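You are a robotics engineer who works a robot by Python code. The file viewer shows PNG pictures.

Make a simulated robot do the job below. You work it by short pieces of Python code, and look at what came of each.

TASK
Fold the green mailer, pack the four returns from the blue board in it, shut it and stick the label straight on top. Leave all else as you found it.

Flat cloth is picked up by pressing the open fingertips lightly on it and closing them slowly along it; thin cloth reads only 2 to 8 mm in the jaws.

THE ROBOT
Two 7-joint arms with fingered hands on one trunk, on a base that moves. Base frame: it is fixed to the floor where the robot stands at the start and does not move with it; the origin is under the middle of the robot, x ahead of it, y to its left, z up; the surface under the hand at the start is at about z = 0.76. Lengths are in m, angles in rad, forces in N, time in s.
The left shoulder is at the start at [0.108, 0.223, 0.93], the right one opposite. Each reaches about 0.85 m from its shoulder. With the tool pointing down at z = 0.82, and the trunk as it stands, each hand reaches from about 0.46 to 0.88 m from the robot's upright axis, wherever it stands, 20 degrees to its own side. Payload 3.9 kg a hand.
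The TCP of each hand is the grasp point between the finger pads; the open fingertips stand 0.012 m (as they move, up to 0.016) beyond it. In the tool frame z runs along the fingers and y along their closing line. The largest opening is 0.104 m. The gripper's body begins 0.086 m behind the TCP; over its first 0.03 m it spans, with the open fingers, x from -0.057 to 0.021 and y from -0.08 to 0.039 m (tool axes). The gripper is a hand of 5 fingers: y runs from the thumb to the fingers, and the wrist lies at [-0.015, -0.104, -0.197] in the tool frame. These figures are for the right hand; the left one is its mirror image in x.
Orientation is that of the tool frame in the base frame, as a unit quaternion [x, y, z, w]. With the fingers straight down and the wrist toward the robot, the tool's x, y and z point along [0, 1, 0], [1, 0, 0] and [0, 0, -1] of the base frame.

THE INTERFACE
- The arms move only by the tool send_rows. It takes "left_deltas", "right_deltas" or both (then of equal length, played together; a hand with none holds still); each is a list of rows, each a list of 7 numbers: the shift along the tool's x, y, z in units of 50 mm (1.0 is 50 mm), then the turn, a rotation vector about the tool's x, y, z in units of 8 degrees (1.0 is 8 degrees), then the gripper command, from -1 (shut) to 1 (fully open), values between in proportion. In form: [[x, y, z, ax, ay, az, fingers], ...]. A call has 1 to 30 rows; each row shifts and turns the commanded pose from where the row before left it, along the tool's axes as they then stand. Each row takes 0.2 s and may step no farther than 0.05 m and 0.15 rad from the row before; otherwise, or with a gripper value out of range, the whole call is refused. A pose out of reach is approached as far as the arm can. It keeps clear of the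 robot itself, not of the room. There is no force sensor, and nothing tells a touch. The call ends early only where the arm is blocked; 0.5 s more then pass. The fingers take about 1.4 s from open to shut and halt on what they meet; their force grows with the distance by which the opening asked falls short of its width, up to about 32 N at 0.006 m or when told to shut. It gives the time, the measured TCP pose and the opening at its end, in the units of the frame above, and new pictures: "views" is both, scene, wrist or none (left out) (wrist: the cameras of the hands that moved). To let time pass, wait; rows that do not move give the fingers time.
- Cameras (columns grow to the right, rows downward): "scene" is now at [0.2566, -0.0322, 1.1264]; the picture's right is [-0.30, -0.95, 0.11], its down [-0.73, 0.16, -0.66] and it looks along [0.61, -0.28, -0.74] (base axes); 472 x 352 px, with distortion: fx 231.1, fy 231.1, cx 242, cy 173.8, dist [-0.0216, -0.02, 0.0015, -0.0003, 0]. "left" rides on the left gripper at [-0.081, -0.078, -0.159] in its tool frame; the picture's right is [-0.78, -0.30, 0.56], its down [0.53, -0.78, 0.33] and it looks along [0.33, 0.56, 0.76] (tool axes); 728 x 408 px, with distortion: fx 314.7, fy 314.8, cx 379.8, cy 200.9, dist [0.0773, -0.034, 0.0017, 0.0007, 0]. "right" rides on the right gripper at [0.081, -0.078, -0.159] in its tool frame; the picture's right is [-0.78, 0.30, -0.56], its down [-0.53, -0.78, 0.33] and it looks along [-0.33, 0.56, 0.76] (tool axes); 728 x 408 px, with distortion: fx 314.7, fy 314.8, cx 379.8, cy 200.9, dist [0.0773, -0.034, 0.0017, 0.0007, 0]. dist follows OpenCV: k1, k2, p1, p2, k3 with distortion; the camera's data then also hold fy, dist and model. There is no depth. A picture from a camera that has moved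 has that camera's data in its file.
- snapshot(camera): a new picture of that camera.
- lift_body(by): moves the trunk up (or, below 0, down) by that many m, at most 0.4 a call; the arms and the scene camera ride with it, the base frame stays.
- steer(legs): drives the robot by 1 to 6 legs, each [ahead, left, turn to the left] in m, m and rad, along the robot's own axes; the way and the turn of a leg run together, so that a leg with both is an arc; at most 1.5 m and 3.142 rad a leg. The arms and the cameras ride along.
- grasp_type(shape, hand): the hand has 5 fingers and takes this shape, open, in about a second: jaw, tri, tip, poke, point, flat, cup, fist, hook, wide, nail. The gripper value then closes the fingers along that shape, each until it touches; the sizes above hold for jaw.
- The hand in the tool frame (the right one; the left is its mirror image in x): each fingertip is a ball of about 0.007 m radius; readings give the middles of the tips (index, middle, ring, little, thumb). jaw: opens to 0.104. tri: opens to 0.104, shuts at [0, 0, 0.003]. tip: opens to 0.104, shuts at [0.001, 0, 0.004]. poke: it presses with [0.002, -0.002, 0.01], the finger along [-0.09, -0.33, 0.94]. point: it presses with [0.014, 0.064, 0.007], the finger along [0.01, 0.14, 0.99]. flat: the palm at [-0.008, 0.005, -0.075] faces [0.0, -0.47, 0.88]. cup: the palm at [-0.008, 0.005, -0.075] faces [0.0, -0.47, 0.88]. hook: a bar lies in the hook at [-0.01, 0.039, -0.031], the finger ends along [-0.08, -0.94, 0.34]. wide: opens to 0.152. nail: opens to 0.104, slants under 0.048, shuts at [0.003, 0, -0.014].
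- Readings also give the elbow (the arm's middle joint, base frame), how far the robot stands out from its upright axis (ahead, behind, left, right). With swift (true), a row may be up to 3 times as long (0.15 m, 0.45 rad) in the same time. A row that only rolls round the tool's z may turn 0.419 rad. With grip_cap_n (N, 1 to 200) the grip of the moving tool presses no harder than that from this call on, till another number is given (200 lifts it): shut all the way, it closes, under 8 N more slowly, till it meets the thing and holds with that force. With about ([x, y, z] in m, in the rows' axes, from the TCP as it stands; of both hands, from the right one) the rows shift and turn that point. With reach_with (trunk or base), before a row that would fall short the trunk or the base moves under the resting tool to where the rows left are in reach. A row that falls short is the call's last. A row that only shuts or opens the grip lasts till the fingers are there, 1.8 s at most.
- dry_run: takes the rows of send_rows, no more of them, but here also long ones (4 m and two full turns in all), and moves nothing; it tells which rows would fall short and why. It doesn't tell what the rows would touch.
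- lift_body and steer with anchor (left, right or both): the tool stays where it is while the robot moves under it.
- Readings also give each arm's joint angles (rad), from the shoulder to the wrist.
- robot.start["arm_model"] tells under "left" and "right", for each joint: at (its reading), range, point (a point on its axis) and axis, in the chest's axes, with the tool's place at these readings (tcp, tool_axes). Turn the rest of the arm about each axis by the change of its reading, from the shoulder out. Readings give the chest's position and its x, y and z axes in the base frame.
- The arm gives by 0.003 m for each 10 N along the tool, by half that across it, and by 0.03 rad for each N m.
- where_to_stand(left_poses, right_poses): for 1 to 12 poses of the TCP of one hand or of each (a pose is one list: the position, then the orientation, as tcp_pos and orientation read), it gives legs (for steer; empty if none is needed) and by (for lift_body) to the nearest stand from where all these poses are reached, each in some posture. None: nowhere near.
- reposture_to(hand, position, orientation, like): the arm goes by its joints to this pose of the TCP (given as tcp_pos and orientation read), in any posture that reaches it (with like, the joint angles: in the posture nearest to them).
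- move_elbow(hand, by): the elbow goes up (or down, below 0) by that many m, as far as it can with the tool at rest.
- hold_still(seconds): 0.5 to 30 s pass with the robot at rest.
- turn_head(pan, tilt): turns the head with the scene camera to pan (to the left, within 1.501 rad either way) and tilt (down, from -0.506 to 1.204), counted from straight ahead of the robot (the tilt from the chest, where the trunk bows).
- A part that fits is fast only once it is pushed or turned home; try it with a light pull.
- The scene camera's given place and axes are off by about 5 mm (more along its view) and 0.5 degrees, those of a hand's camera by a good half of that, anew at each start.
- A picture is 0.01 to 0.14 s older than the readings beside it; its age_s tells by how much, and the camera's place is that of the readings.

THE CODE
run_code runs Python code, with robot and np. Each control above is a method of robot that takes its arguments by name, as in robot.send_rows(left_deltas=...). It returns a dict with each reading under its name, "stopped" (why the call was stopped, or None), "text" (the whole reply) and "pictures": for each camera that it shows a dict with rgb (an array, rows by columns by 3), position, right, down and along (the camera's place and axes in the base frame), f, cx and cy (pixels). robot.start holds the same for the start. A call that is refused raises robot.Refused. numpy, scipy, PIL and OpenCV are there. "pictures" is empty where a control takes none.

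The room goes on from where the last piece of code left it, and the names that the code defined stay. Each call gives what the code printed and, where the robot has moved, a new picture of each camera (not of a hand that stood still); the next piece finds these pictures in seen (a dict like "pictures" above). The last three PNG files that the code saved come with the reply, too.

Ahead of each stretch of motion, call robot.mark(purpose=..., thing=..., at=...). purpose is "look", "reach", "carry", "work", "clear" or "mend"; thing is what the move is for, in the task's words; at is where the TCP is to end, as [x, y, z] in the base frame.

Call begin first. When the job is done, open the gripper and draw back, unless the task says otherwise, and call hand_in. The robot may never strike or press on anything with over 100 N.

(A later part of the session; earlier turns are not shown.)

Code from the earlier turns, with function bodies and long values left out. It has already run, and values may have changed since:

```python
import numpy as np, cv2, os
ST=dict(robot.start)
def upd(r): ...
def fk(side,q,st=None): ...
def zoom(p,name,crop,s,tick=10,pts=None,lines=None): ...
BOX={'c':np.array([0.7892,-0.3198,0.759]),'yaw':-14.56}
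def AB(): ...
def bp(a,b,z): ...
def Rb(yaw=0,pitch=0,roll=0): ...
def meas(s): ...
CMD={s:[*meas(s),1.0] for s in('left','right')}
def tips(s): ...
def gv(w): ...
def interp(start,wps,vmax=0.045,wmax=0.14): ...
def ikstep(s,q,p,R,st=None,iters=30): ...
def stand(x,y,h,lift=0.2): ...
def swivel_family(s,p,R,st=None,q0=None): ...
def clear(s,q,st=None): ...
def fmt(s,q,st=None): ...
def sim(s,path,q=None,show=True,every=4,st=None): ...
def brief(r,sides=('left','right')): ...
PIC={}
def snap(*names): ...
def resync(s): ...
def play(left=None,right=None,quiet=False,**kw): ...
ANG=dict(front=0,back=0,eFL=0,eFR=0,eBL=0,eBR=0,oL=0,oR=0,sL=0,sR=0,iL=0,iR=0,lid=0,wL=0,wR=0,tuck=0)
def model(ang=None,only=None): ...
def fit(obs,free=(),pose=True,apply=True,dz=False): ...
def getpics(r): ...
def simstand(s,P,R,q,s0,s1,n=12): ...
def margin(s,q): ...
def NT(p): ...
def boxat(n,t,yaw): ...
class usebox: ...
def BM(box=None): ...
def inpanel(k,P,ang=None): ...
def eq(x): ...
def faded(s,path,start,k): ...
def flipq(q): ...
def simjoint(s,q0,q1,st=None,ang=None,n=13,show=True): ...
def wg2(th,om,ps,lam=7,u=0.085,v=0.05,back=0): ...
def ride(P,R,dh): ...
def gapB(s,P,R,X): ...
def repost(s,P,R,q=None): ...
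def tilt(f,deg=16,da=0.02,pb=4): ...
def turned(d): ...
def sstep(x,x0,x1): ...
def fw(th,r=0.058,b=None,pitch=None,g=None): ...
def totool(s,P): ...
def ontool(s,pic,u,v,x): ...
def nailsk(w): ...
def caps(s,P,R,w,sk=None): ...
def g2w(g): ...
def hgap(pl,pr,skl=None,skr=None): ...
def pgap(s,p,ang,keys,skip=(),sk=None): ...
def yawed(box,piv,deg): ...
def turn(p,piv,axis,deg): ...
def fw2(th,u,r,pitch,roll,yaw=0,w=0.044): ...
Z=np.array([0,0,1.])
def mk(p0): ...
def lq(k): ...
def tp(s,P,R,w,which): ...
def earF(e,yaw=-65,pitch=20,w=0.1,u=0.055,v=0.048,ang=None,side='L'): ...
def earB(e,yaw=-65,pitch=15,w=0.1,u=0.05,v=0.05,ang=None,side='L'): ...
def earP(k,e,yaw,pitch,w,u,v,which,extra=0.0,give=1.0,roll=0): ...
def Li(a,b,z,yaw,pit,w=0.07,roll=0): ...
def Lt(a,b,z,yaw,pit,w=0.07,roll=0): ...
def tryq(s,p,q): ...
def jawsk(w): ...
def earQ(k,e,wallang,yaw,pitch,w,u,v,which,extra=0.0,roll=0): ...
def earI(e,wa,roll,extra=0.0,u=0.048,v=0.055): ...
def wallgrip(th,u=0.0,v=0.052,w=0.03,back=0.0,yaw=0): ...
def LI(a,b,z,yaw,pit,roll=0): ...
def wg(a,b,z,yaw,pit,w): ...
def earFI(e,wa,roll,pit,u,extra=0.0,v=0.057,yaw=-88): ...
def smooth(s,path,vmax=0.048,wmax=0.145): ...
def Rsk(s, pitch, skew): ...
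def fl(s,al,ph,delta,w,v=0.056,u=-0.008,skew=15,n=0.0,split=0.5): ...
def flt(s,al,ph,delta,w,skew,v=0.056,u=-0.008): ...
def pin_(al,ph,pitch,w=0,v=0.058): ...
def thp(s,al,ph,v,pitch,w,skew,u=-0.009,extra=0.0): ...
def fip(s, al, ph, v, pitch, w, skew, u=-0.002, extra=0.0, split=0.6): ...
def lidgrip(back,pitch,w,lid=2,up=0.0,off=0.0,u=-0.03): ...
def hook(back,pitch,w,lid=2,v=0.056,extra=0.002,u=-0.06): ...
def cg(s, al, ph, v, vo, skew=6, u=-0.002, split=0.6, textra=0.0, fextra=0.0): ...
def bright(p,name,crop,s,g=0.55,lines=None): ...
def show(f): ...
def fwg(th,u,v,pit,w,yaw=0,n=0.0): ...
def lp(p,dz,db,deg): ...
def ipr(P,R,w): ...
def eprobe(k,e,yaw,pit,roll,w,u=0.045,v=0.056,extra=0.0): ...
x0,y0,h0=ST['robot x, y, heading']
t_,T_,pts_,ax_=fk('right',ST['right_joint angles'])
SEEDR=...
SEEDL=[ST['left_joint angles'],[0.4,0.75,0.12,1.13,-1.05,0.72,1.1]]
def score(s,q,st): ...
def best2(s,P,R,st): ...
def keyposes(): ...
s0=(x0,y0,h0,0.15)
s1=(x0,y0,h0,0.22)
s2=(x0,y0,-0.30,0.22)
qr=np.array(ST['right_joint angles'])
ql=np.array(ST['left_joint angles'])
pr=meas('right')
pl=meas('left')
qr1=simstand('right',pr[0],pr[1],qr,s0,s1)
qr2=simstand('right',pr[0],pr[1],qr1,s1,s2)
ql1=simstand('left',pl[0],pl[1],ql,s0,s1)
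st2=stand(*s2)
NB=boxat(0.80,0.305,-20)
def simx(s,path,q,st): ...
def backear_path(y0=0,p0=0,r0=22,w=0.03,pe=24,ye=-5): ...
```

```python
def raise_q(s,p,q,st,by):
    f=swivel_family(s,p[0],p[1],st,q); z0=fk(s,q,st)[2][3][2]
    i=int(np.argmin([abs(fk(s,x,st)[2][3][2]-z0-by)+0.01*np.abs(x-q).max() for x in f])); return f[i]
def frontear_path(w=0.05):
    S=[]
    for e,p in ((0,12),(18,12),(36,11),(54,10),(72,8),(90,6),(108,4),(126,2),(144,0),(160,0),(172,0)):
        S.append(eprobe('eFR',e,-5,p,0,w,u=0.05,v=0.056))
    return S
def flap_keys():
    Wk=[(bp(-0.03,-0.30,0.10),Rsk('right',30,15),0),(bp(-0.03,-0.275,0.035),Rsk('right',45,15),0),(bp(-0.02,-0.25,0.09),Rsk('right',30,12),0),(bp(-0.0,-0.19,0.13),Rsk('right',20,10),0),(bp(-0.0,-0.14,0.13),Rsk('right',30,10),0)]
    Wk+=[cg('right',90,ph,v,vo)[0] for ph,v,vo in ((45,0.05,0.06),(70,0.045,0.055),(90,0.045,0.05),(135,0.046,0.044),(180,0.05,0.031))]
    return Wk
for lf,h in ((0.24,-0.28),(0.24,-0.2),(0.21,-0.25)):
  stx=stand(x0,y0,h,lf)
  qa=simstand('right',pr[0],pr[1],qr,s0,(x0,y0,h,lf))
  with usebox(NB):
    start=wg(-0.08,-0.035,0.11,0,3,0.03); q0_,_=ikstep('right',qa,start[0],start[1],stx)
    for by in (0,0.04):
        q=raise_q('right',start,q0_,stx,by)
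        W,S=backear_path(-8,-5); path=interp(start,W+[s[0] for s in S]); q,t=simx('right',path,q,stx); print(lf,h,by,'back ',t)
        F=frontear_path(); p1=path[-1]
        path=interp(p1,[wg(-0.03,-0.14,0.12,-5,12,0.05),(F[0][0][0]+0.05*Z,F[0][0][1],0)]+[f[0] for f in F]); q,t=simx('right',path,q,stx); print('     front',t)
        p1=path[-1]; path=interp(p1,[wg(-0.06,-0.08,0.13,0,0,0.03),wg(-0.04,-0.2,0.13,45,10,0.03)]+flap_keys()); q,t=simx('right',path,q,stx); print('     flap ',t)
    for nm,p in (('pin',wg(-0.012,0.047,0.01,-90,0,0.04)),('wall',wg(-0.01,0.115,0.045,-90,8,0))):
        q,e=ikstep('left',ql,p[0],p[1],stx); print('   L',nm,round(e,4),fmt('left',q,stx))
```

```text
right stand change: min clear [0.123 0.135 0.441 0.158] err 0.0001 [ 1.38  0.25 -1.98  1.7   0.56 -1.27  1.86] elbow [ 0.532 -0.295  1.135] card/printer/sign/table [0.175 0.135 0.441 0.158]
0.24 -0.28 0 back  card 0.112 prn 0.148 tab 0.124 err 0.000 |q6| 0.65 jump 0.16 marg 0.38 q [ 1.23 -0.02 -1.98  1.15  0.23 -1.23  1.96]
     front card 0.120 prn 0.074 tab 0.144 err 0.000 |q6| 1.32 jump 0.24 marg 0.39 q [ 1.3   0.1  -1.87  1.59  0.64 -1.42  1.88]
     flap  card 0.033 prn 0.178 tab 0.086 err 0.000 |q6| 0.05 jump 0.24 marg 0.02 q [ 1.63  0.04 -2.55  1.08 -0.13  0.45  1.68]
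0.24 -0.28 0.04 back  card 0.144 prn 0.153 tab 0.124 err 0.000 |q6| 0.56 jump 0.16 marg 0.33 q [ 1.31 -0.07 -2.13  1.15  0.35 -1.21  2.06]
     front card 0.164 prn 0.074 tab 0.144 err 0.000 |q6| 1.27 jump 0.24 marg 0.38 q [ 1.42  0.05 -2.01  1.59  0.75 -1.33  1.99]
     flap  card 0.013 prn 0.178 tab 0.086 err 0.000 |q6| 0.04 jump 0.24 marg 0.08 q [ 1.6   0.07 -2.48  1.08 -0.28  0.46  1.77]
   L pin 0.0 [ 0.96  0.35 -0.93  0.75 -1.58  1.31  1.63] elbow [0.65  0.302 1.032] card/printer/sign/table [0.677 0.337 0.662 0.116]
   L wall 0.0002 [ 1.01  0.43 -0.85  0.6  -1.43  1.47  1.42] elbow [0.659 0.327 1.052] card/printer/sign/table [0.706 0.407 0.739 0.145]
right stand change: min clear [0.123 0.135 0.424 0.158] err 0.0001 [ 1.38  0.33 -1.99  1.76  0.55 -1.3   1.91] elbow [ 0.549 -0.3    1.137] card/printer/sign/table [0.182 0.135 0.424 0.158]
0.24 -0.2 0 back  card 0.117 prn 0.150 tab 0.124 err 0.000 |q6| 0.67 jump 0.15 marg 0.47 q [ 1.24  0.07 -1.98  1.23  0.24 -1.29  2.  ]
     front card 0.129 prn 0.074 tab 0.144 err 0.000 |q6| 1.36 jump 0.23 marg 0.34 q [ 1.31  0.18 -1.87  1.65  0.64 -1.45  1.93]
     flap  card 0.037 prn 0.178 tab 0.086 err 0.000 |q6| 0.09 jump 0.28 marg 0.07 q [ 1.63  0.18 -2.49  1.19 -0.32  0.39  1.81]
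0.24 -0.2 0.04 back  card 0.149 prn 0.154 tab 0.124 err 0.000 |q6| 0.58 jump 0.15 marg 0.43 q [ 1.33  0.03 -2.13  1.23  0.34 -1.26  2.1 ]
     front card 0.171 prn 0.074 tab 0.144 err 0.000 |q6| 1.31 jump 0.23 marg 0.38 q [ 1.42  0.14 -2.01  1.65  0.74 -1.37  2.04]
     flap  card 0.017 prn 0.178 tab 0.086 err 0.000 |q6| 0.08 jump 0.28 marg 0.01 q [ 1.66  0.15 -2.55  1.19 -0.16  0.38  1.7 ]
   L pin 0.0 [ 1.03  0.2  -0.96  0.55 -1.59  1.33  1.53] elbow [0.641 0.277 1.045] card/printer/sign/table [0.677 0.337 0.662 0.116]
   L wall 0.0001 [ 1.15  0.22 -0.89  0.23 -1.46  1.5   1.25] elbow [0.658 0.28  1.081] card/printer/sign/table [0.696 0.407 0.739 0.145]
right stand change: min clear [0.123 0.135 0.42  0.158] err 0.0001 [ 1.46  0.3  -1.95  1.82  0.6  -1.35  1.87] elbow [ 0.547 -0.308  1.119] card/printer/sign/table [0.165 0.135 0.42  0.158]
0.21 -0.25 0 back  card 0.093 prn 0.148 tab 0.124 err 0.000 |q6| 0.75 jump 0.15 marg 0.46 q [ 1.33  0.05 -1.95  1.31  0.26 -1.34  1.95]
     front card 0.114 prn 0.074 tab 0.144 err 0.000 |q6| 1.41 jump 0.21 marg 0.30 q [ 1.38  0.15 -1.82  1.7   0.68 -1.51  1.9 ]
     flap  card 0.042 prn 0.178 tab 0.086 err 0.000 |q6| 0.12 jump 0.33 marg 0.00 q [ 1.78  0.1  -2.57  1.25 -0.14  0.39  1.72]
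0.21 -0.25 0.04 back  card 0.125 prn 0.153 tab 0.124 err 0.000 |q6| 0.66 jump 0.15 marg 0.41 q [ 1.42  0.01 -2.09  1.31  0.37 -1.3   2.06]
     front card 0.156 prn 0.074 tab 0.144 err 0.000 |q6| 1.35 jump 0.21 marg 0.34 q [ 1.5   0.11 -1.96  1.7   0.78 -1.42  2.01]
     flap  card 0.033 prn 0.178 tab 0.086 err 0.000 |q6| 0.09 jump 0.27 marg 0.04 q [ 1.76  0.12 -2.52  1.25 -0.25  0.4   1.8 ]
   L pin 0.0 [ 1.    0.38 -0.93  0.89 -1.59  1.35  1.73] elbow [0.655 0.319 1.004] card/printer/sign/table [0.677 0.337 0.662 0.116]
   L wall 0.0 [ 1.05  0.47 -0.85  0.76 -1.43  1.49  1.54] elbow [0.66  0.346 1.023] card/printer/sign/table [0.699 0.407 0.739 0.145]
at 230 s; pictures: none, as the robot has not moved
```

```python
stx=stand(x0,y0,-0.25,0.23)
with usebox(NB):
    Wk=flap_keys()
for i in (1,3,5,7,9):
    p=Wk[i]; print('pose',i)
    for qq in ([1.3,0.3,-1.2,0.9,0.9,-1.6,0.3],):
        f=swivel_family('right',p[0],p[1],stx,qq)
        if not f: f=swivel_family('right',p[0],p[1],stx,[1.0,0.3,-1.0,0.9,0.9,-1.0,0.0])
        for q in f[::2]: print('   ',fmt('right',q,stx))
```

```text
pose 1
    [ 0.61  0.72 -0.93  1.05  2.68 -1.05 -2.15] elbow [ 0.354 -0.387  0.988] card/printer/sign/table [0.009 0.205 0.29  0.086]
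    [ 0.48  0.63 -0.61  1.05  2.38 -1.13 -2.02] elbow [ 0.346 -0.361  0.959] card/printer/sign/table [0.01  0.205 0.29  0.086]
    [ 0.41  0.49 -0.29  1.05  2.07 -1.26 -1.91] elbow [ 0.346 -0.327  0.932] card/printer/sign/table [0.033 0.205 0.29  0.086]
    [ 0.38  0.33  0.02  1.05  1.76 -1.43 -1.85] elbow [ 0.358 -0.285  0.912] card/printer/sign/table [0.068 0.189 0.29  0.086]
    [ 0.41  0.16  0.33  1.05  1.46 -1.61 -1.84] elbow [ 0.382 -0.243  0.904] card/printer/sign/table [0.106 0.144 0.29  0.086]
    [ 0.49  0.01  0.63  1.05  1.15 -1.79 -1.89] elbow [ 0.414 -0.206  0.911] card/printer/sign/table [0.14  0.108 0.29  0.086]
    [ 0.61 -0.11  0.93  1.05  0.83 -1.94 -1.99] elbow [ 0.448 -0.18   0.929] card/printer/sign/table [0.163 0.098 0.29  0.086]
pose 3
    [ 1.49  0.71 -1.93  1.38  2.76 -0.56 -1.67] elbow [ 0.457 -0.406  1.163] card/printer/sign/table [0.132 0.261 0.305 0.219]
    [ 1.33  0.73 -1.66  1.38  2.44 -0.63 -1.47] elbow [ 0.444 -0.409  1.128] card/printer/sign/table [0.1   0.261 0.305 0.219]
    [ 1.14  0.73 -1.36  1.38  2.15 -0.75 -1.31] elbow [ 0.433 -0.405  1.088] card/printer/sign/table [0.063 0.261 0.304 0.219]
    [ 0.95  0.67 -1.03  1.38  1.89 -0.9  -1.21] elbow [ 0.424 -0.389  1.045] card/printer/sign/table [0.029 0.261 0.304 0.219]
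    [ 0.78  0.55 -0.7   1.38  1.64 -1.09 -1.17] elbow [ 0.42  -0.358  1.   ] card/printer/sign/table [0.037 0.24  0.304 0.219]
    [ 0.67  0.38 -0.39  1.38  1.4  -1.31 -1.18] elbow [ 0.423 -0.311  0.962] card/printer/sign/table [0.074 0.201 0.305 0.202]
    [ 0.61  0.17 -0.1   1.38  1.15 -1.53 -1.25] elbow [ 0.436 -0.252  0.939] card/printer/sign/table [0.132 0.151 0.304 0.179]
    [ 0.62 -0.04  0.18  1.38  0.88 -1.72 -1.37] elbow [ 0.456 -0.191  0.937] card/printer/sign/table [0.194 0.108 0.304 0.177]
    [ 0.68 -0.23  0.45  1.38  0.59 -1.87 -1.54] elbow [ 0.48  -0.138  0.954] card/printer/sign/table [0.233 0.111 0.304 0.194]
pose 5
    [ 0.74  0.37 -0.93  0.89  2.68 -1.08 -2.02] elbow [ 0.439 -0.305  0.97 ] card/printer/sign/table [0.085 0.151 0.318 0.109]
    [ 0.65  0.28 -0.61  0.89  2.35 -1.17 -1.9 ] elbow [ 0.432 -0.278  0.948] card/printer/sign/table [0.107 0.131 0.318 0.109]
    [ 0.58  0.16 -0.3   0.89  2.02 -1.29 -1.81] elbow [ 0.431 -0.243  0.932] card/printer/sign/table [0.139 0.109 0.318 0.109]
    [ 0.56  0.02  0.02  0.89  1.7  -1.43 -1.76] elbow [ 0.438 -0.203  0.926] card/printer/sign/table [0.179 0.087 0.318 0.109]
    [ 0.59 -0.12  0.35  0.89  1.39 -1.59 -1.77] elbow [ 0.453 -0.166  0.932] card/printer/sign/table [0.217 0.076 0.318 0.109]
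    [ 0.66 -0.25  0.67  0.89  1.07 -1.73 -1.82] elbow [ 0.473 -0.135  0.948] card/printer/sign/table [0.247 0.081 0.318 0.109]
    [ 0.77 -0.34  1.    0.89  0.76 -1.85 -1.91] elbow [ 0.496 -0.116  0.972] card/printer/sign/table [0.266 0.098 0.318 0.109]
pose 7
    [ 1.05  0.5  -1.5   1.11  2.77 -0.69 -1.87] elbow [ 0.47  -0.349  1.046] card/printer/sign/table [0.06  0.201 0.341 0.141]
    [ 0.91  0.47 -1.22  1.11  2.43 -0.76 -1.69] elbow [ 0.455 -0.338  1.014] card/printer/sign/table [0.06  0.187 0.341 0.141]
    [ 0.78  0.41 -0.92  1.11  2.11 -0.88 -1.56] elbow [ 0.443 -0.317  0.982] card/printer/sign/table [0.075 0.168 0.341 0.141]
    [ 0.66  0.29 -0.61  1.11  1.8  -1.04 -1.48] elbow [ 0.434 -0.282  0.952] card/printer/sign/table [0.104 0.143 0.341 0.141]
    [ 0.58  0.14 -0.3   1.11  1.51 -1.22 -1.47] elbow [ 0.433 -0.236  0.931] card/printer/sign/table [0.146 0.114 0.341 0.141]
    [ 0.56 -0.04  0.01  1.11  1.22 -1.41 -1.51] elbow [ 0.441 -0.184  0.924] card/printer/sign/table [0.198 0.092 0.341 0.141]
    [ 0.59 -0.22  0.32  1.11  0.93 -1.58 -1.6 ] elbow [ 0.457 -0.135  0.935] card/printer/sign/table [0.246 0.091 0.341 0.141]
pose 9
    [ 1.63  0.14 -2.44  1.15  2.73 -0.44 -1.27] elbow [ 0.563 -0.263  1.196] card/printer/sign/table [0.242 0.222 0.412 0.143]
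    [ 1.55  0.22 -2.24  1.15  2.36 -0.51 -1.05] elbow [ 0.553 -0.284  1.172] card/printer/sign/table [0.214 0.222 0.407 0.143]
    [ 1.43  0.29 -1.98  1.15  2.01 -0.63 -0.89] elbow [ 0.54  -0.301  1.138] card/printer/sign/table [0.178 0.222 0.403 0.143]
    [ 1.27  0.33 -1.68  1.15  1.7  -0.79 -0.82] elbow [ 0.524 -0.309  1.095] card/printer/sign/table [0.14  0.222 0.403 0.143]
    [ 1.09  0.32 -1.34  1.15  1.44 -0.97 -0.82] elbow [ 0.507 -0.302  1.049] card/printer/sign/table [0.118 0.213 0.409 0.143]
    [ 0.92  0.25 -1.01  1.15  1.18 -1.16 -0.87] elbow [ 0.492 -0.278  1.006] card/printer/sign/table [0.129 0.179 0.416 0.143]
    [ 0.78  0.13 -0.68  1.15  0.93 -1.33 -0.98] elbow [ 0.48  -0.239  0.971] card/printer/sign/table [0.161 0.143 0.421 0.143]
    [ 0.69 -0.03 -0.37  1.15  0.65 -1.48 -1.12] elbow [ 0.473 -0.188  0.95 ] card/printer/sign/table [0.205 0.116 0.421 0.143]
    [ 0.65 -0.21 -0.07  1.15  0.37 -1.57 -1.3 ] elbow [ 0.473 -0.133  0.948] card/printer/sign/table [0.252 0.105 0.421 0.143]
at 230 s; pictures: none, as the robot has not moved
```

```python
pr_=CMD['right']; pl_=CMD['left']
robot.mark(purpose='reach',thing='right side of the mailer',at=[float(v) for v in meas('right')[0]])
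play(right=[(meas('right')[0]-0.0005*Z,pr_[1],-1.0)],left=[(pl_[0]+0.012*Z,pl_[1],gv(0.04))],views='none')
r=upd(robot.lift_body(by=0.085,anchor='both')); brief(r); print(ST['trunk travel left (down, up)'],ST['chest position'])
r=upd(robot.steer(legs=[[0,0,0.30]],anchor='both')); getpics(r); brief(r); print(ST['robot x, y, heading'])
```

```text
t 230.2 stopped None
left tcp(box) [-0.033   0.1136  0.1087] off mm(a,b,z) [-2.3 -1.6 -0.9] rot [-0.003 -0.002  0.005] w 0.0384
    q [0.92, 1.047, -0.672, 1.719, -1.428, 1.358, 2.225] clear [0.641 0.34  0.657 0.214]
right tcp(box) [-0.0811 -0.0365  0.0559] off mm(a,b,z) [-0.9 -1.4  2.4] rot [-0.002 -0.     0.003] w 0.0
    q [1.607, 0.014, -1.813, 1.719, 0.749, -1.344, 1.66] clear [0.125 0.134 0.465 0.159]
t 232.2 stopped None
left tcp(box) [-0.0318  0.1139  0.1062] off mm(a,b,z) [-1.  -1.4 -3.4] rot [-0.001 -0.002  0.003] w 0.0388
    q [0.75, 0.949, -0.735, 1.55, -1.501, 1.243, 2.063] clear [0.645 0.34  0.657 0.214]
right tcp(box) [-0.0813 -0.0367  0.0557] off mm(a,b,z) [-1.1 -1.7  2.2] rot [-0.004  0.     0.003] w 0.0
    q [1.4, -0.028, -1.948, 1.525, 0.618, -1.176, 1.688] clear [0.165 0.136 0.495 0.161]
[-0.31, 0.082] [0.2794, 0.0795, 1.195]
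t 235.1 stopped None
left tcp(box) [-0.0307  0.1104  0.1066] off mm(a,b,z) [ 0.1 -4.9 -3. ] rot [-0.005  0.    -0.007] w 0.0388
    q [1.014, 0.499, -0.901, 1.21, -1.593, 1.377, 1.922] clear [0.644 0.34  0.655 0.215]
right tcp(box) [-0.081  -0.037   0.0555] off mm(a,b,z) [-0.8 -2.   2. ] rot [-0.002 -0.003 -0.003] w 0.0
    q [1.415, 0.279, -1.962, 1.763, 0.567, -1.318, 1.876] clear [0.172 0.134 0.43  0.16 ]
[0.2968, 0.0644, -0.27]
at 235 s; pictures: scene, left
```

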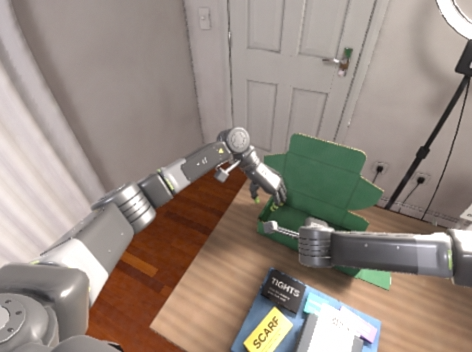

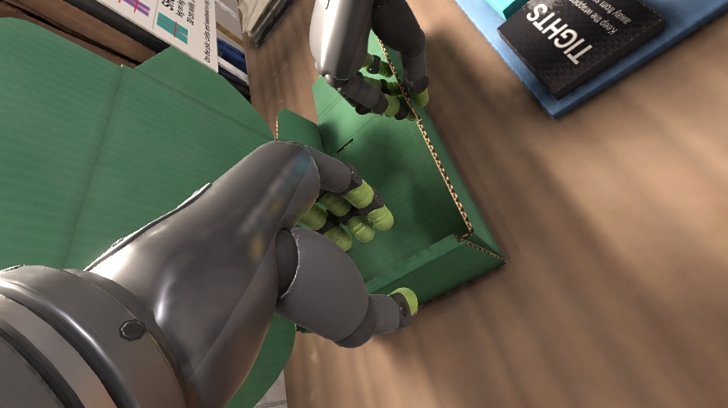

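```python
r=upd(robot.turn_head(pan=0.08,tilt=0.80))
def carry_pose(p,b0,b1):
    M=BM(b1)@BM(b0).T; return (b1['c']+M@(p[0]-b0['c']),M@p[1],p[2])
B0=dict(BOX); NB=boxat(0.80,0.305,-20)
pr_=CMD['right']; pr_=(pr_[0]+0.002*Z,pr_[1],-1.0)
tgt=carry_pose(pr_,B0,NB)
RP=interp(tuple(CMD['right']),[pr_,(tgt[0],tgt[1],-1.0,5)])
with usebox(NB):
    hov=wg(-0.018,0.047,0.105,-90,0,0.04)
LP=interp(tuple(CMD['left']),[(hov[0],hov[1],hov[2],len(RP))])
sim('right',RP,show=False); sim('left',LP,show=False)
print(min(hgap(l,r_,jawsk,jawsk) for l,r_ in zip(LP,RP)))
robot.mark(purpose='carry',thing='green mailer',at=[float(v) for v in tgt[0]])
play(left=LP,right=RP,views='both')
BOX.update(NB)
zoom(PIC['left'],'/tmp/a.png',(0,0,728,408),2,tick=20,lines=model(only=['front','oL','back','floor','lid','eBR','eFR','oR','iR','wR']))
zoom(PIC['right'],'/tmp/b.png',(0,0,728,408),2,tick=20,lines=model(only=['front','oL','back','floor','lid','eBR','eFR','oR','iR','wR']))
```

```text
right rows 6 min clear [0.172 0.136 0.43  0.16 ] max err 0.0000
left rows 6 min clear [0.649 0.345 0.657 0.211] max err 0.0002
(0.03, 'i', 'i')
t 238.0 stopped None
left tcp(box) [-0.0286  0.1223  0.1026] off mm(a,b,z) [-0.4 -5.3 -2.4] rot [-0.011 -0.002 -0.009] w 0.0388
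    q [1.044, 0.476, -0.906, 1.107, -1.567, 1.435, 1.897] clear [0.658 0.352 0.661 0.21 ]
right tcp(box) [-0.0877  0.0407  0.0579] off mm(a,b,z) [ 0.3 -3.   2.4] rot [-0.007 -0.004  0.001] w 0.0
    q [1.388, 0.066, -1.915, 1.581, 0.618, -1.346, 1.838] clear [0.218 0.171 0.454 0.162]
at 238 s; pictures: scene, right, left, a.png, b.png
```

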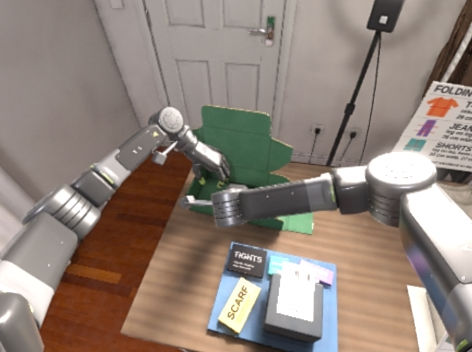

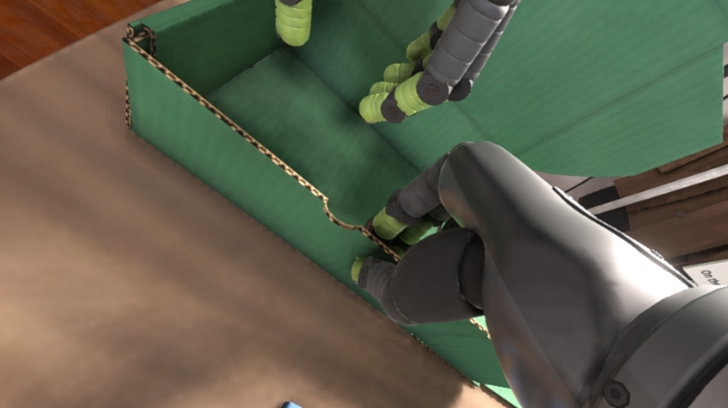

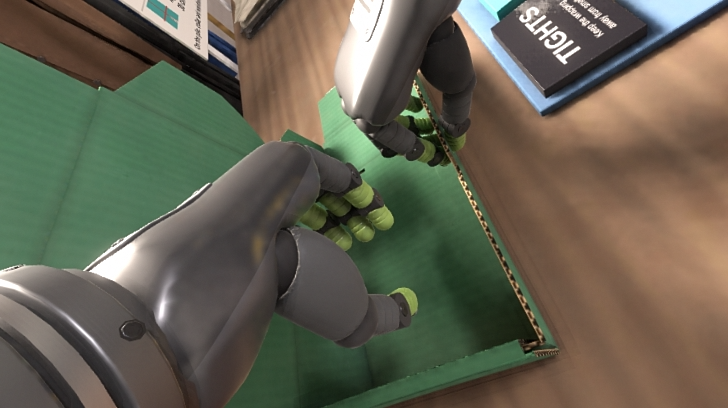

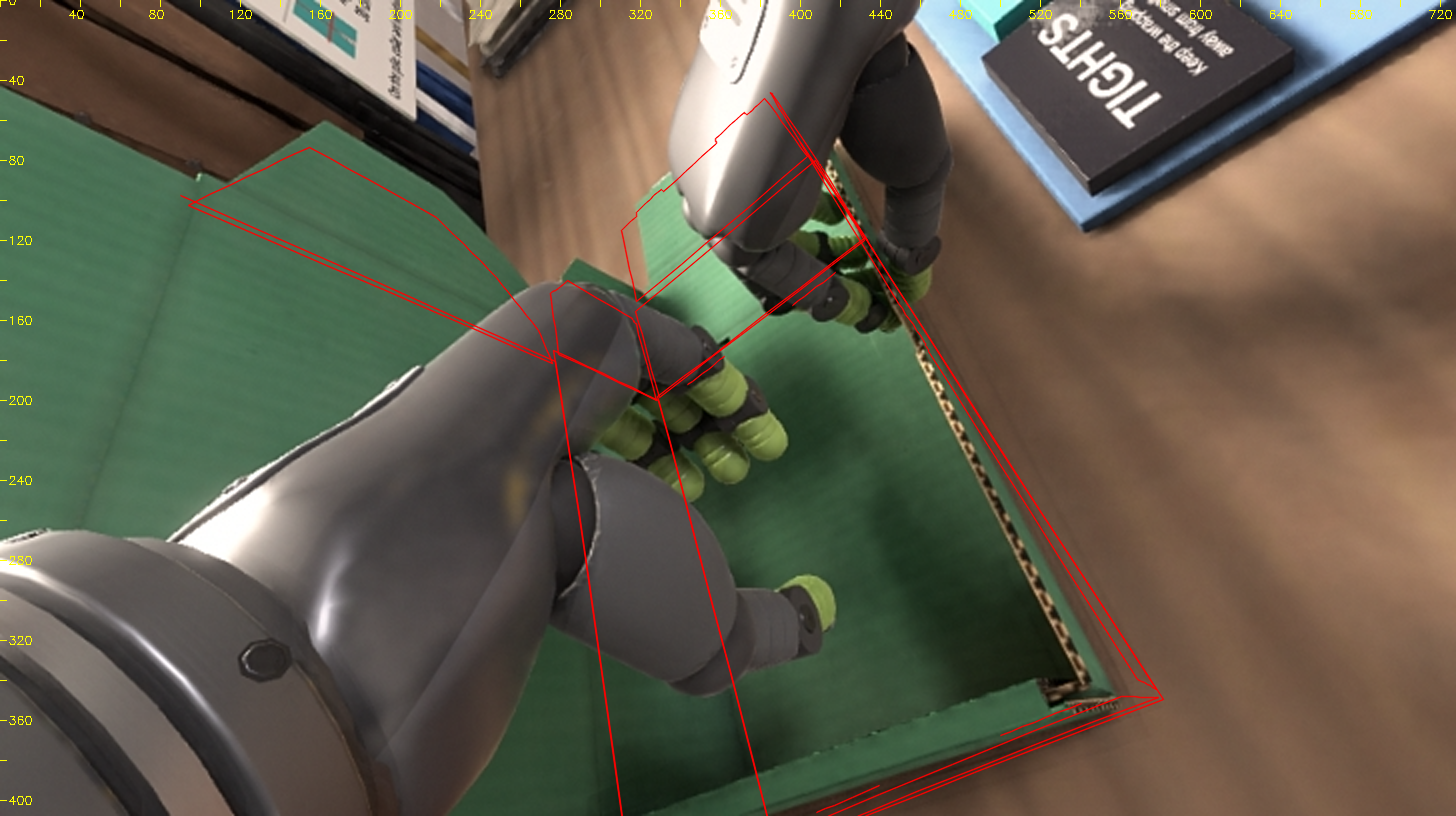

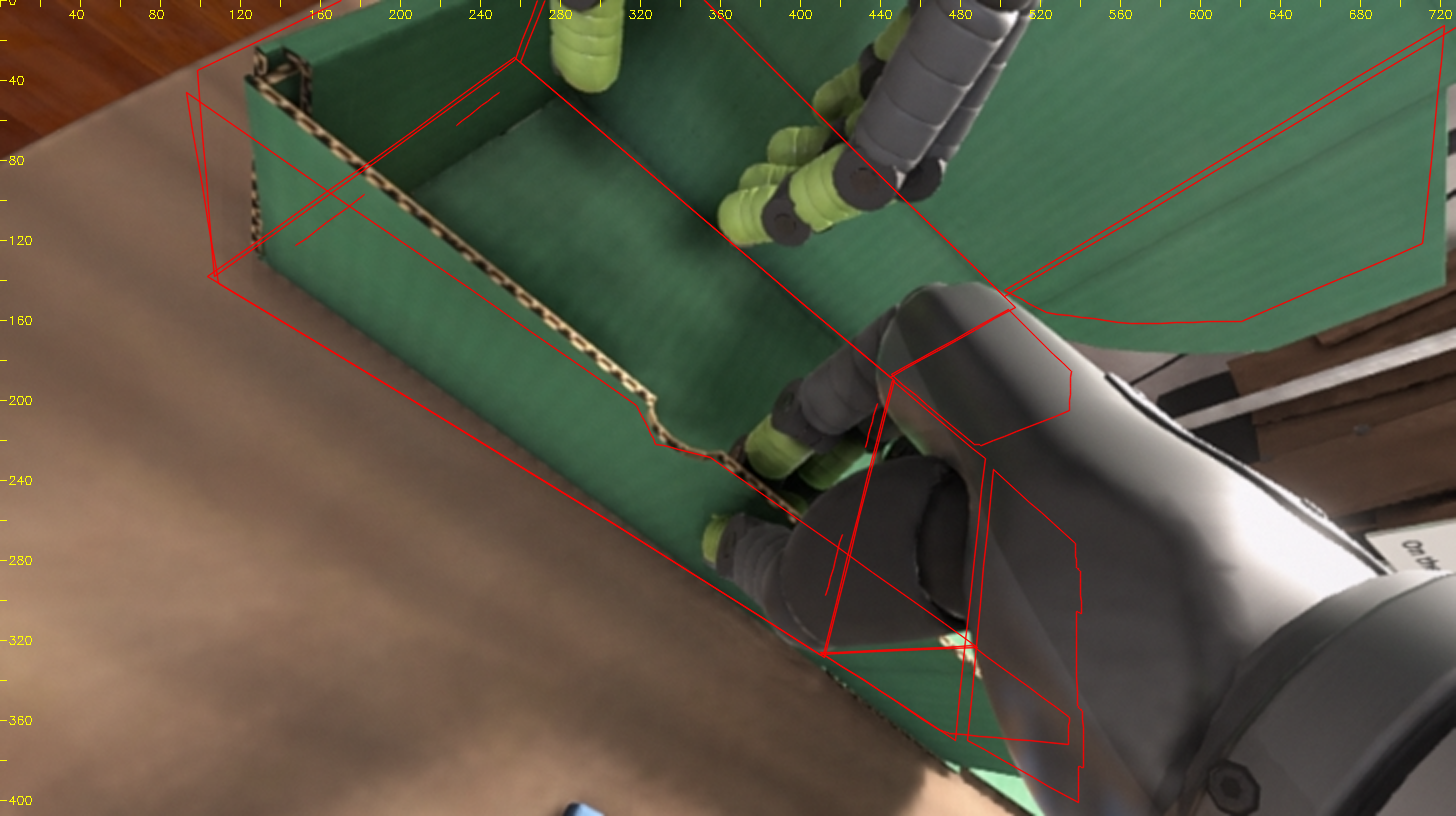

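```python
resync('left'); resync('right')
Rr=PIC['right']; Lp=PIC['left']
obs=[(Rr,'front',0.116,0.0768,125,40),(Rr,'front',0.0117,0.0768,326,200),(Rr,'front',-0.0117,0.0768,361,229),(Rr,'oL',-0.0774,0.0776,128,26),(Rr,'floor',0.119,-0.0784,128,128),
     (Rr,'floor',0.1095,0.0764,281,47),(Rr,'wR',0.1163,0.07,722,143),
     (Lp,'front',0.116,0.0768,543,342),(Lp,'floor',0.119,-0.0784,560,352),(Lp,'floor',-0.1115,0.026,365,170),(Lp,'lid',-0.1083,0.1485,99,88),(Lp,'wR',0.1163,0.07,162,61),(Lp,'eBR',0.0584,0.071,288,130),(Lp,'iR',0.0703,0.0766,318,105)]
fit(obs,['front','back','lid','wR'])
print(NT(BOX['c']))
zoom(Lp,'/tmp/a.png',(0,0,728,408),2,tick=20,lines=model(only=['front','oL','back','floor','lid','eBR','eFR','oR','iR','wR']))
PINL=wg(-0.014,0.047,0.0065,-90,0,0.04)
print('pin vs right',hgap(PINL,CMD['right'],jawsk,jawsk),pgap('left',PINL,ANG,['iL','lid','wL','front'],sk=jawsk))
start=(CMD['right'][0]+0.05*Z,CMD['right'][1],gv(0.03))
for by in (0,0.03):
    q0_,_=ikstep('right',ST['right_joint angles'],start[0],start[1]); q=raise_q('right',start,q0_,None,by)
    W,S=backear_path(-5,-5); path=interp(start,W+[s[0] for s in S]); q,t=simx('right',path,q,None); print(by,t)
```

```text
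box [0.8564 0.0106 0.761 ] yaw -23.79 moved [ 3.5 -8.  -0. ] {'front': np.float64(86.7), 'back': np.float64(93.8), 'lid': np.float64(-9.6), 'wR': np.float64(1.0)} res [-2.2 -0.7 -0.8 -0.6 -1.  -1.9  1.6  3.1 -2.3  1.1  3.5 -3.3  0.3 -2.1 -0.9 -0.   0.3 -1.  -3.2  0.9 -3.2 -1.7 -0.5 -2.   1.8 -3.5 -2.2 -1.7]
[0.803 0.297]
pin vs right (0.04, 'i', 'i') {'iL': (0.01, 't'), 'lid': (0.029, 'p'), 'wL': (0.021, 'w'), 'front': (0.048, 'p')}
0 card 0.095 prn 0.145 tab 0.122 err 0.000 |q6| 0.72 jump 0.15 marg 0.42 q [ 1.26  0.01 -1.95  1.23  0.24 -1.36  1.98]
0.03 card 0.128 prn 0.150 tab 0.122 err 0.000 |q6| 0.63 jump 0.15 marg 0.37 q [ 1.35 -0.03 -2.1   1.23  0.36 -1.32  2.09]
at 238 s; pictures: a.png
```

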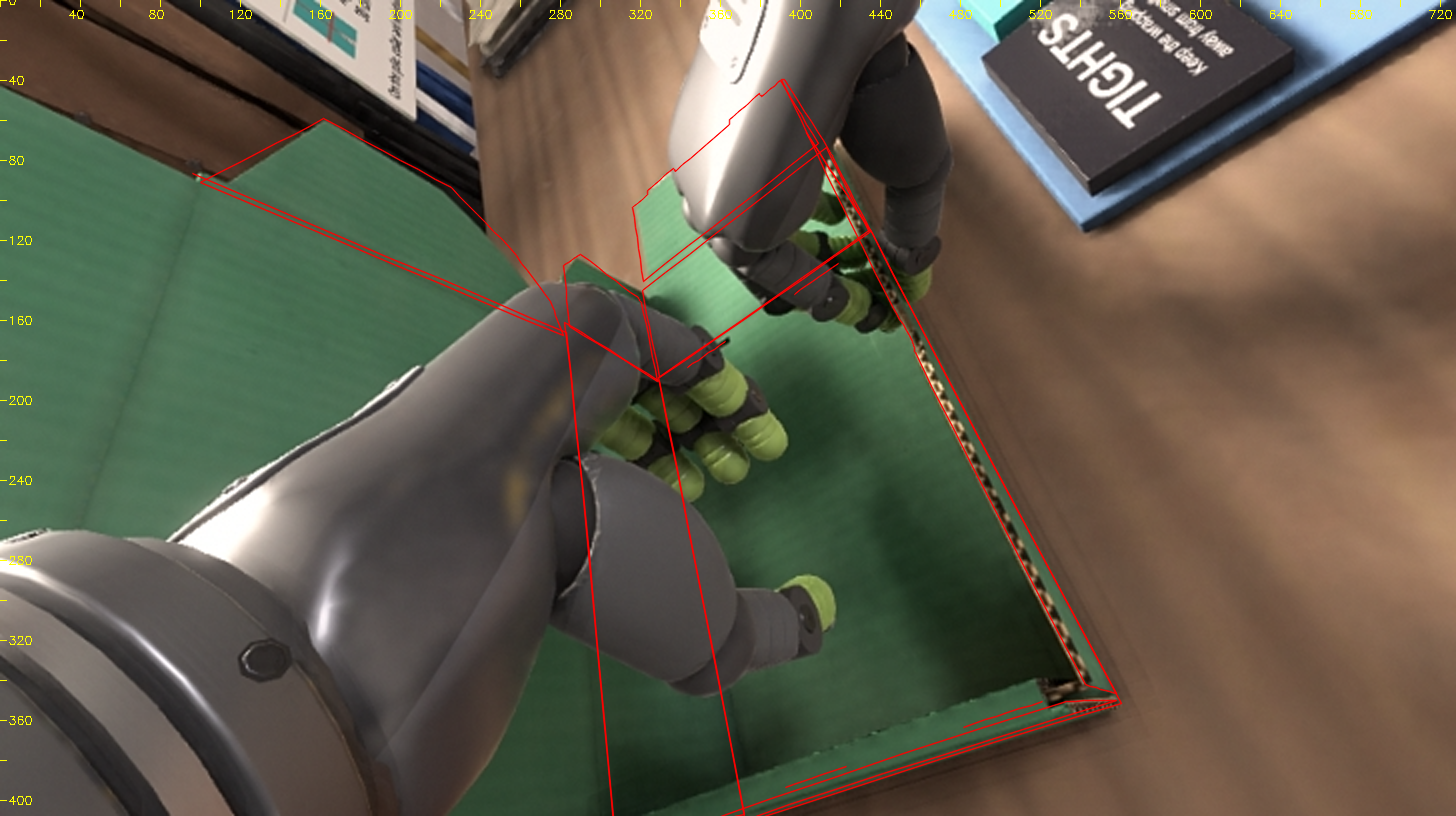

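```python
ANG.update(back=88,lid=-2,wR=0); fit(obs,['front','lid'])
PINL=wg(-0.014,0.047,0.0065,-90,0,0.04)
LP=smooth('left',[wg(-0.014,0.047,0.06,-90,0,0.04),wg(-0.014,0.047,0.022,-90,0,0.04),wg(-0.014,0.047,0.012,-90,0,0.04),PINL])
pr_=CMD['right']
RP=smooth('right',[(pr_[0],pr_[1],-1.0),(pr_[0],pr_[1],-1.0),(pr_[0],pr_[1],gv(0.015)),(pr_[0]+0.003*Z,pr_[1],gv(0.03)),(pr_[0]+0.02*Z,pr_[1],gv(0.03)),(pr_[0]+0.055*Z-0.02*AB()[1],pr_[1],gv(0.03))])
robot.mark(purpose='reach',thing='back right ear of the mailer',at=[float(v) for v in eprobe('eBR',0,-5,-5,22,0.03,v=0.06)[0][0]])
play(left=LP,right=RP,views='none')
r=upd(robot.move_elbow(hand='right',by=0.035)); brief(r,('right',))
W,S=backear_path(-5,-5)
path=smooth('right',W)
print(simx('right',path+[s[0] for s in S],ST['right_joint angles'],None)[1])
for p in path: print(pgap('right',p,ANG,['wR','eBR','front','eFR'],sk=jawsk),hgap(CMD['left'],p,jawsk,jawsk))
```

```text
box [0.8557 0.0106 0.761 ] yaw -24.02 moved [-0.6 -0.3 -0. ] {'front': np.float64(86.9), 'lid': np.float64(-0.6)} res [-2.  -1.  -1.1 -0.4 -1.4 -1.5  1.3  3.1 -2.5  1.1  3.9 -2.8  0.9 -3.2 -1.2  0.2  0.4 -0.9 -2.6  0.2 -3.5 -3.9 -2.  -1.6 -0.9 -1.7 -1.5 -2.6]
t 240.4 stopped None
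left tcp(box) [-0.0104  0.0484  0.0144] off mm(a,b,z) [3.6 1.4 7.9] rot [-0.001  0.004  0.   ] w 0.0388
    q [1.03, 0.304, -0.948, 0.691, -1.571, 1.372, 1.566] clear [0.673 0.338 0.652 0.121]
right tcp(box) [-0.0829 -0.0546  0.1127] off mm(a,b,z) [-2.3  1.  -0.2] rot [ 0.01 -0.    0.  ] w 0.0302
    q [1.485, 0.148, -1.859, 1.726, 0.698, -1.405, 1.813] clear [0.216 0.19  0.44  0.218]
t 241.3 stopped None
right tcp(box) [-0.0832 -0.0545  0.1126] off mm(a,b,z) [-2.5  1.1 -0.3] rot [ 0.007  0.    -0.001] w 0.0302
    q [1.58, 0.115, -1.96, 1.728, 0.766, -1.339, 1.894] clear [0.238 0.189 0.445 0.217]
card 0.122 prn 0.152 tab 0.124 err 0.000 |q6| 0.64 jump 0.18 marg 0.38 q [ 1.33 -0.02 -2.07  1.21  0.35 -1.31  2.06]
{'wR': (0.104, 'l'), 'eBR': (0.122, 'm'), 'front': (0.031, 'ttip'), 'eFR': (0.034, 'ttip')} (0.101, 'p', 'itip')
{'wR': (0.092, 'r'), 'eBR': (0.113, 'm'), 'front': (0.046, 'ttip'), 'eFR': (0.04, 'ttip')} (0.145, 'p', 'itip')
{'wR': (0.08, 'i'), 'eBR': (0.109, 'itip'), 'front': (0.083, 'ttip'), 'eFR': (0.056, 'ttip')} (0.19, 'i', 'itip')
{'wR': (0.054, 'i'), 'eBR': (0.076, 'itip'), 'front': (0.097, 'ttip'), 'eFR': (0.067, 'ttip')} (0.199, 'l', 'itip')
{'wR': (0.044, 'i'), 'eBR': (0.048, 'itip'), 'front': (0.122, 'ttip'), 'eFR': (0.09, 'ttip')} (0.208, 'l', 'itip')
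{'wR': (0.043, 'i'), 'eBR': (0.024, 'itip'), 'front': (0.135, 'ttip'), 'eFR': (0.105, 'ttip')} (0.204, 'l', 'ttip')
{'wR': (0.048, 'p'), 'eBR': (0.017, 'itip'), 'front': (0.149, 't'), 'eFR': (0.121, 't')} (0.201, 'l', 'ttip')
{'wR': (0.018, 'p'), 'eBR': (0.007, 'mtip'), 'front': (0.132, 't'), 'eFR': (0.114, 't')} (0.171, 'l', 'ttip')
at 241 s; pictures: scene, right, left
```

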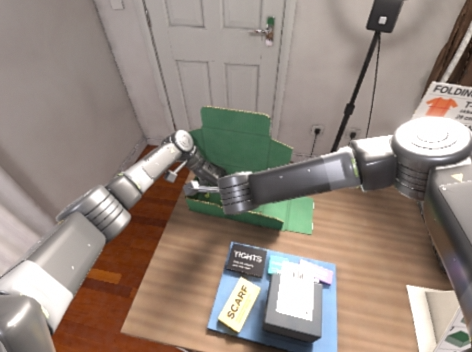

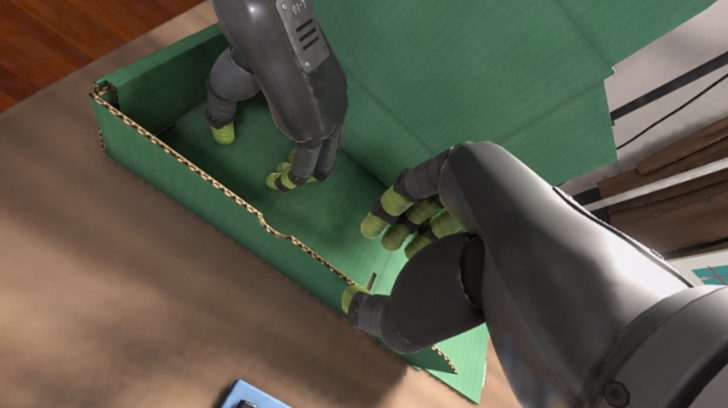

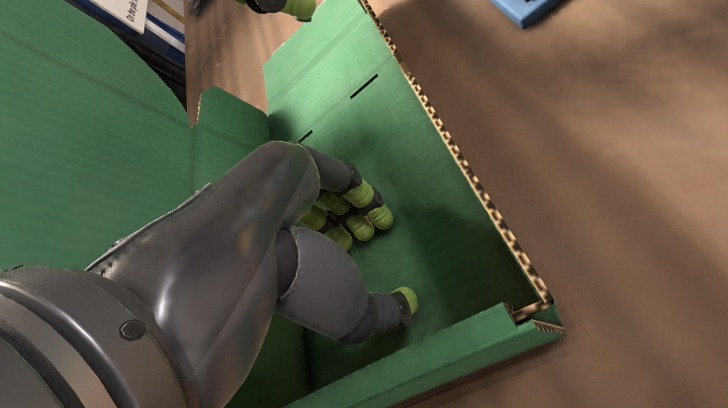

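```python
Rr=PIC['right']; Lp=PIC['left']
obs=[(Rr,'front',0.116,0.0768,91,96),(Rr,'front',0.0117,0.0768,260,214),(Rr,'front',-0.0117,0.0768,291,238),(Rr,'oL',-0.0774,0.0776,95,85),(Rr,'floor',0.119,-0.0784,103,151),
     (Rr,'floor',-0.1115,-0.026,375,273),(Rr,'wR',0.1163,0.07,617,161),(Rr,'lid',-0.1083,0.1485,614,71),(Rr,'iR',-0.0703,0.0766,478,404),(Rr,'eFR',0.003,0.070,458,373),
     (Lp,'front',0.116,0.0768,551,301),(Lp,'floor',0.119,-0.0784,566,331),(Lp,'floor',-0.1115,0.026,312,131),(Lp,'floor',-0.1115,-0.026,351,98),(Lp,'floor',-0.1115,-0.055,378,75),(Lp,'eBR',0.0584,0.071,214,86),(Lp,'eBR',0.0745,0.048,201,95),(Lp,'iR',0.0703,0.0766,264,66),(Lp,'back',-0.116,0.0786,193,126)]
fit(obs,['front','back','lid'])
W,S=backear_path(-5,-5)
path=smooth('right',W)
play(right=path,views='both'); snap('left')
zoom(PIC['left'],'/tmp/a.png',(100,0,460,200),4,tick=20,lines=model(only=['back','floor','eBR','oR','iR','wR']))
print(inpanel('eBR',tips('right')))
```

```text
box [0.8488 0.0079 0.761 ] yaw -23.82 moved [-5.2 -5.3  0. ] {'front': np.float64(75.1), 'back': np.float64(78.9), 'lid': np.float64(-48.6)} res [ -2.7 -20.   51.1  25.1  57.7  29.2  35.6 -40.5  23.3  -9.9  51.5  10.2  -0.9 -45.  -19.1 -25.2  66.5  27.   17.4  16.7  30.4  14.2  -1.8   8.2  52.6  33.7
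  49.   42.2  43.5  50.2  70.9  42.1  73.   40.9  54.1  32.6  80.4  38.4]
t 243.6 stopped None
right tcp(box) [ 0.0803 -0.1801  0.0429] off mm(a,b,z) [-1.2 -0.3 -4. ] rot [ 0.004  0.003 -0.003] w 0.0302
    q [1.408, 0.499, -1.929, 1.34, 0.864, -0.637, 1.709] clear [0.126 0.239 0.351 0.141]
[[ 0.0424  0.0601 -0.0161]
 [ 0.0358  0.0755 -0.016 ]
 [ 0.0309  0.093  -0.0149]
 [ 0.0366  0.1119 -0.0147]
 [ 0.0361  0.0615  0.0283]]
at 244 s; pictures: scene, right, a.png
```

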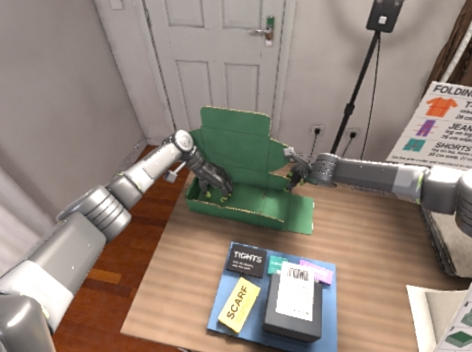

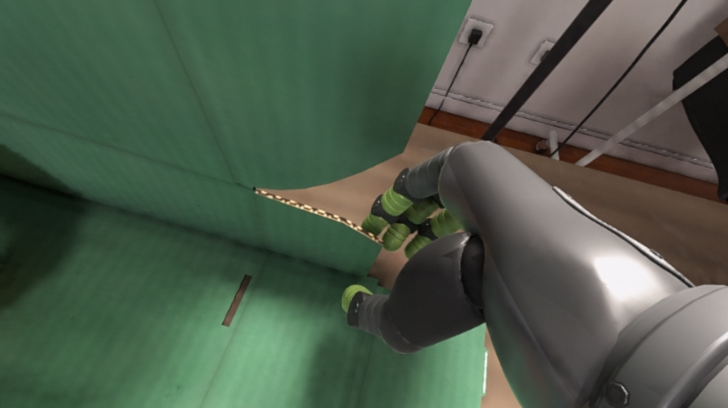

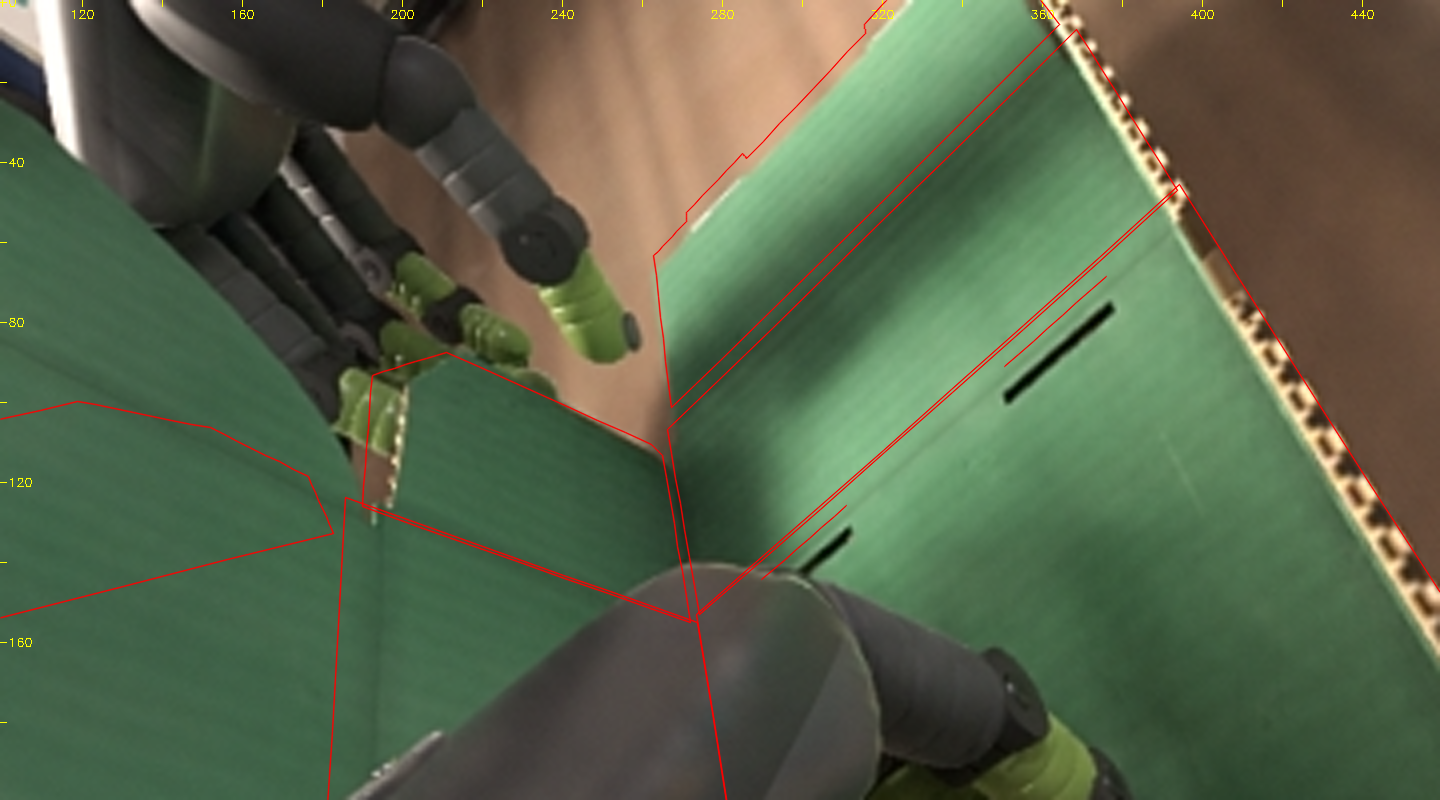

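```python
Rr=PIC['right']; Lp=PIC['left']
BOX.update(c=np.array([0.8557,0.0106,0.761]),yaw=-24.0); ANG.update(front=85,back=88,lid=-1)
obs=[(Rr,'floor',-0.1115,0.026,226,325),(Rr,'floor',-0.1115,0.055,248,276),(Rr,'back',-0.116,0.0786,254,189),(Rr,'wR',0.061,0.07,404,150),(Rr,'eBR',0.003,0.070,370,274),
     (Lp,'front',0.116,0.0768,551,301),(Lp,'floor',0.119,-0.0784,566,331),(Lp,'floor',-0.1115,0.026,312,132),(Lp,'floor',-0.1115,-0.026,351,99),(Lp,'floor',-0.1115,-0.055,378,76),(Lp,'eBR',0.0584,0.071,214,88),(Lp,'eBR',0.0745,0.048,201,96),(Lp,'iR',0.0703,0.0766,264,66),(Lp,'back',-0.116,0.0786,194,128)]
fit(obs,['front','back','lid','eBR'])
print(inpanel('eBR',tips('right')))
zoom(Rr,'/tmp/b.png',(150,80,520,408),3,tick=20,lines=model(only=['back','floor','eBR','oR','iR','wR']))
```

```text
box [0.855  0.0099 0.761 ] yaw -24.27 moved [-0.4 -1.  -0. ] {'front': np.float64(84.4), 'back': np.float64(85.8), 'lid': np.float64(0.2), 'eBR': np.float64(-1.1)} res [-0.7  1.  -1.   3.6  1.   0.8 -0.8 -0.2 -6.  -0.3 -0.3 -0.8  0.4  2.5 -3.2 -0.1 -1.8 -2.  -4.  -0.6 -2.3 -0.3 -6.9 -4.1 -2.1  0.5 -6.  -6. ]
[[ 0.0399  0.064  -0.0165]
 [ 0.0334  0.0794 -0.0154]
 [ 0.0286  0.0968 -0.0136]
 [ 0.0344  0.1158 -0.0138]
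 [ 0.039   0.0649  0.0284]]
at 244 s; pictures: b.png
```

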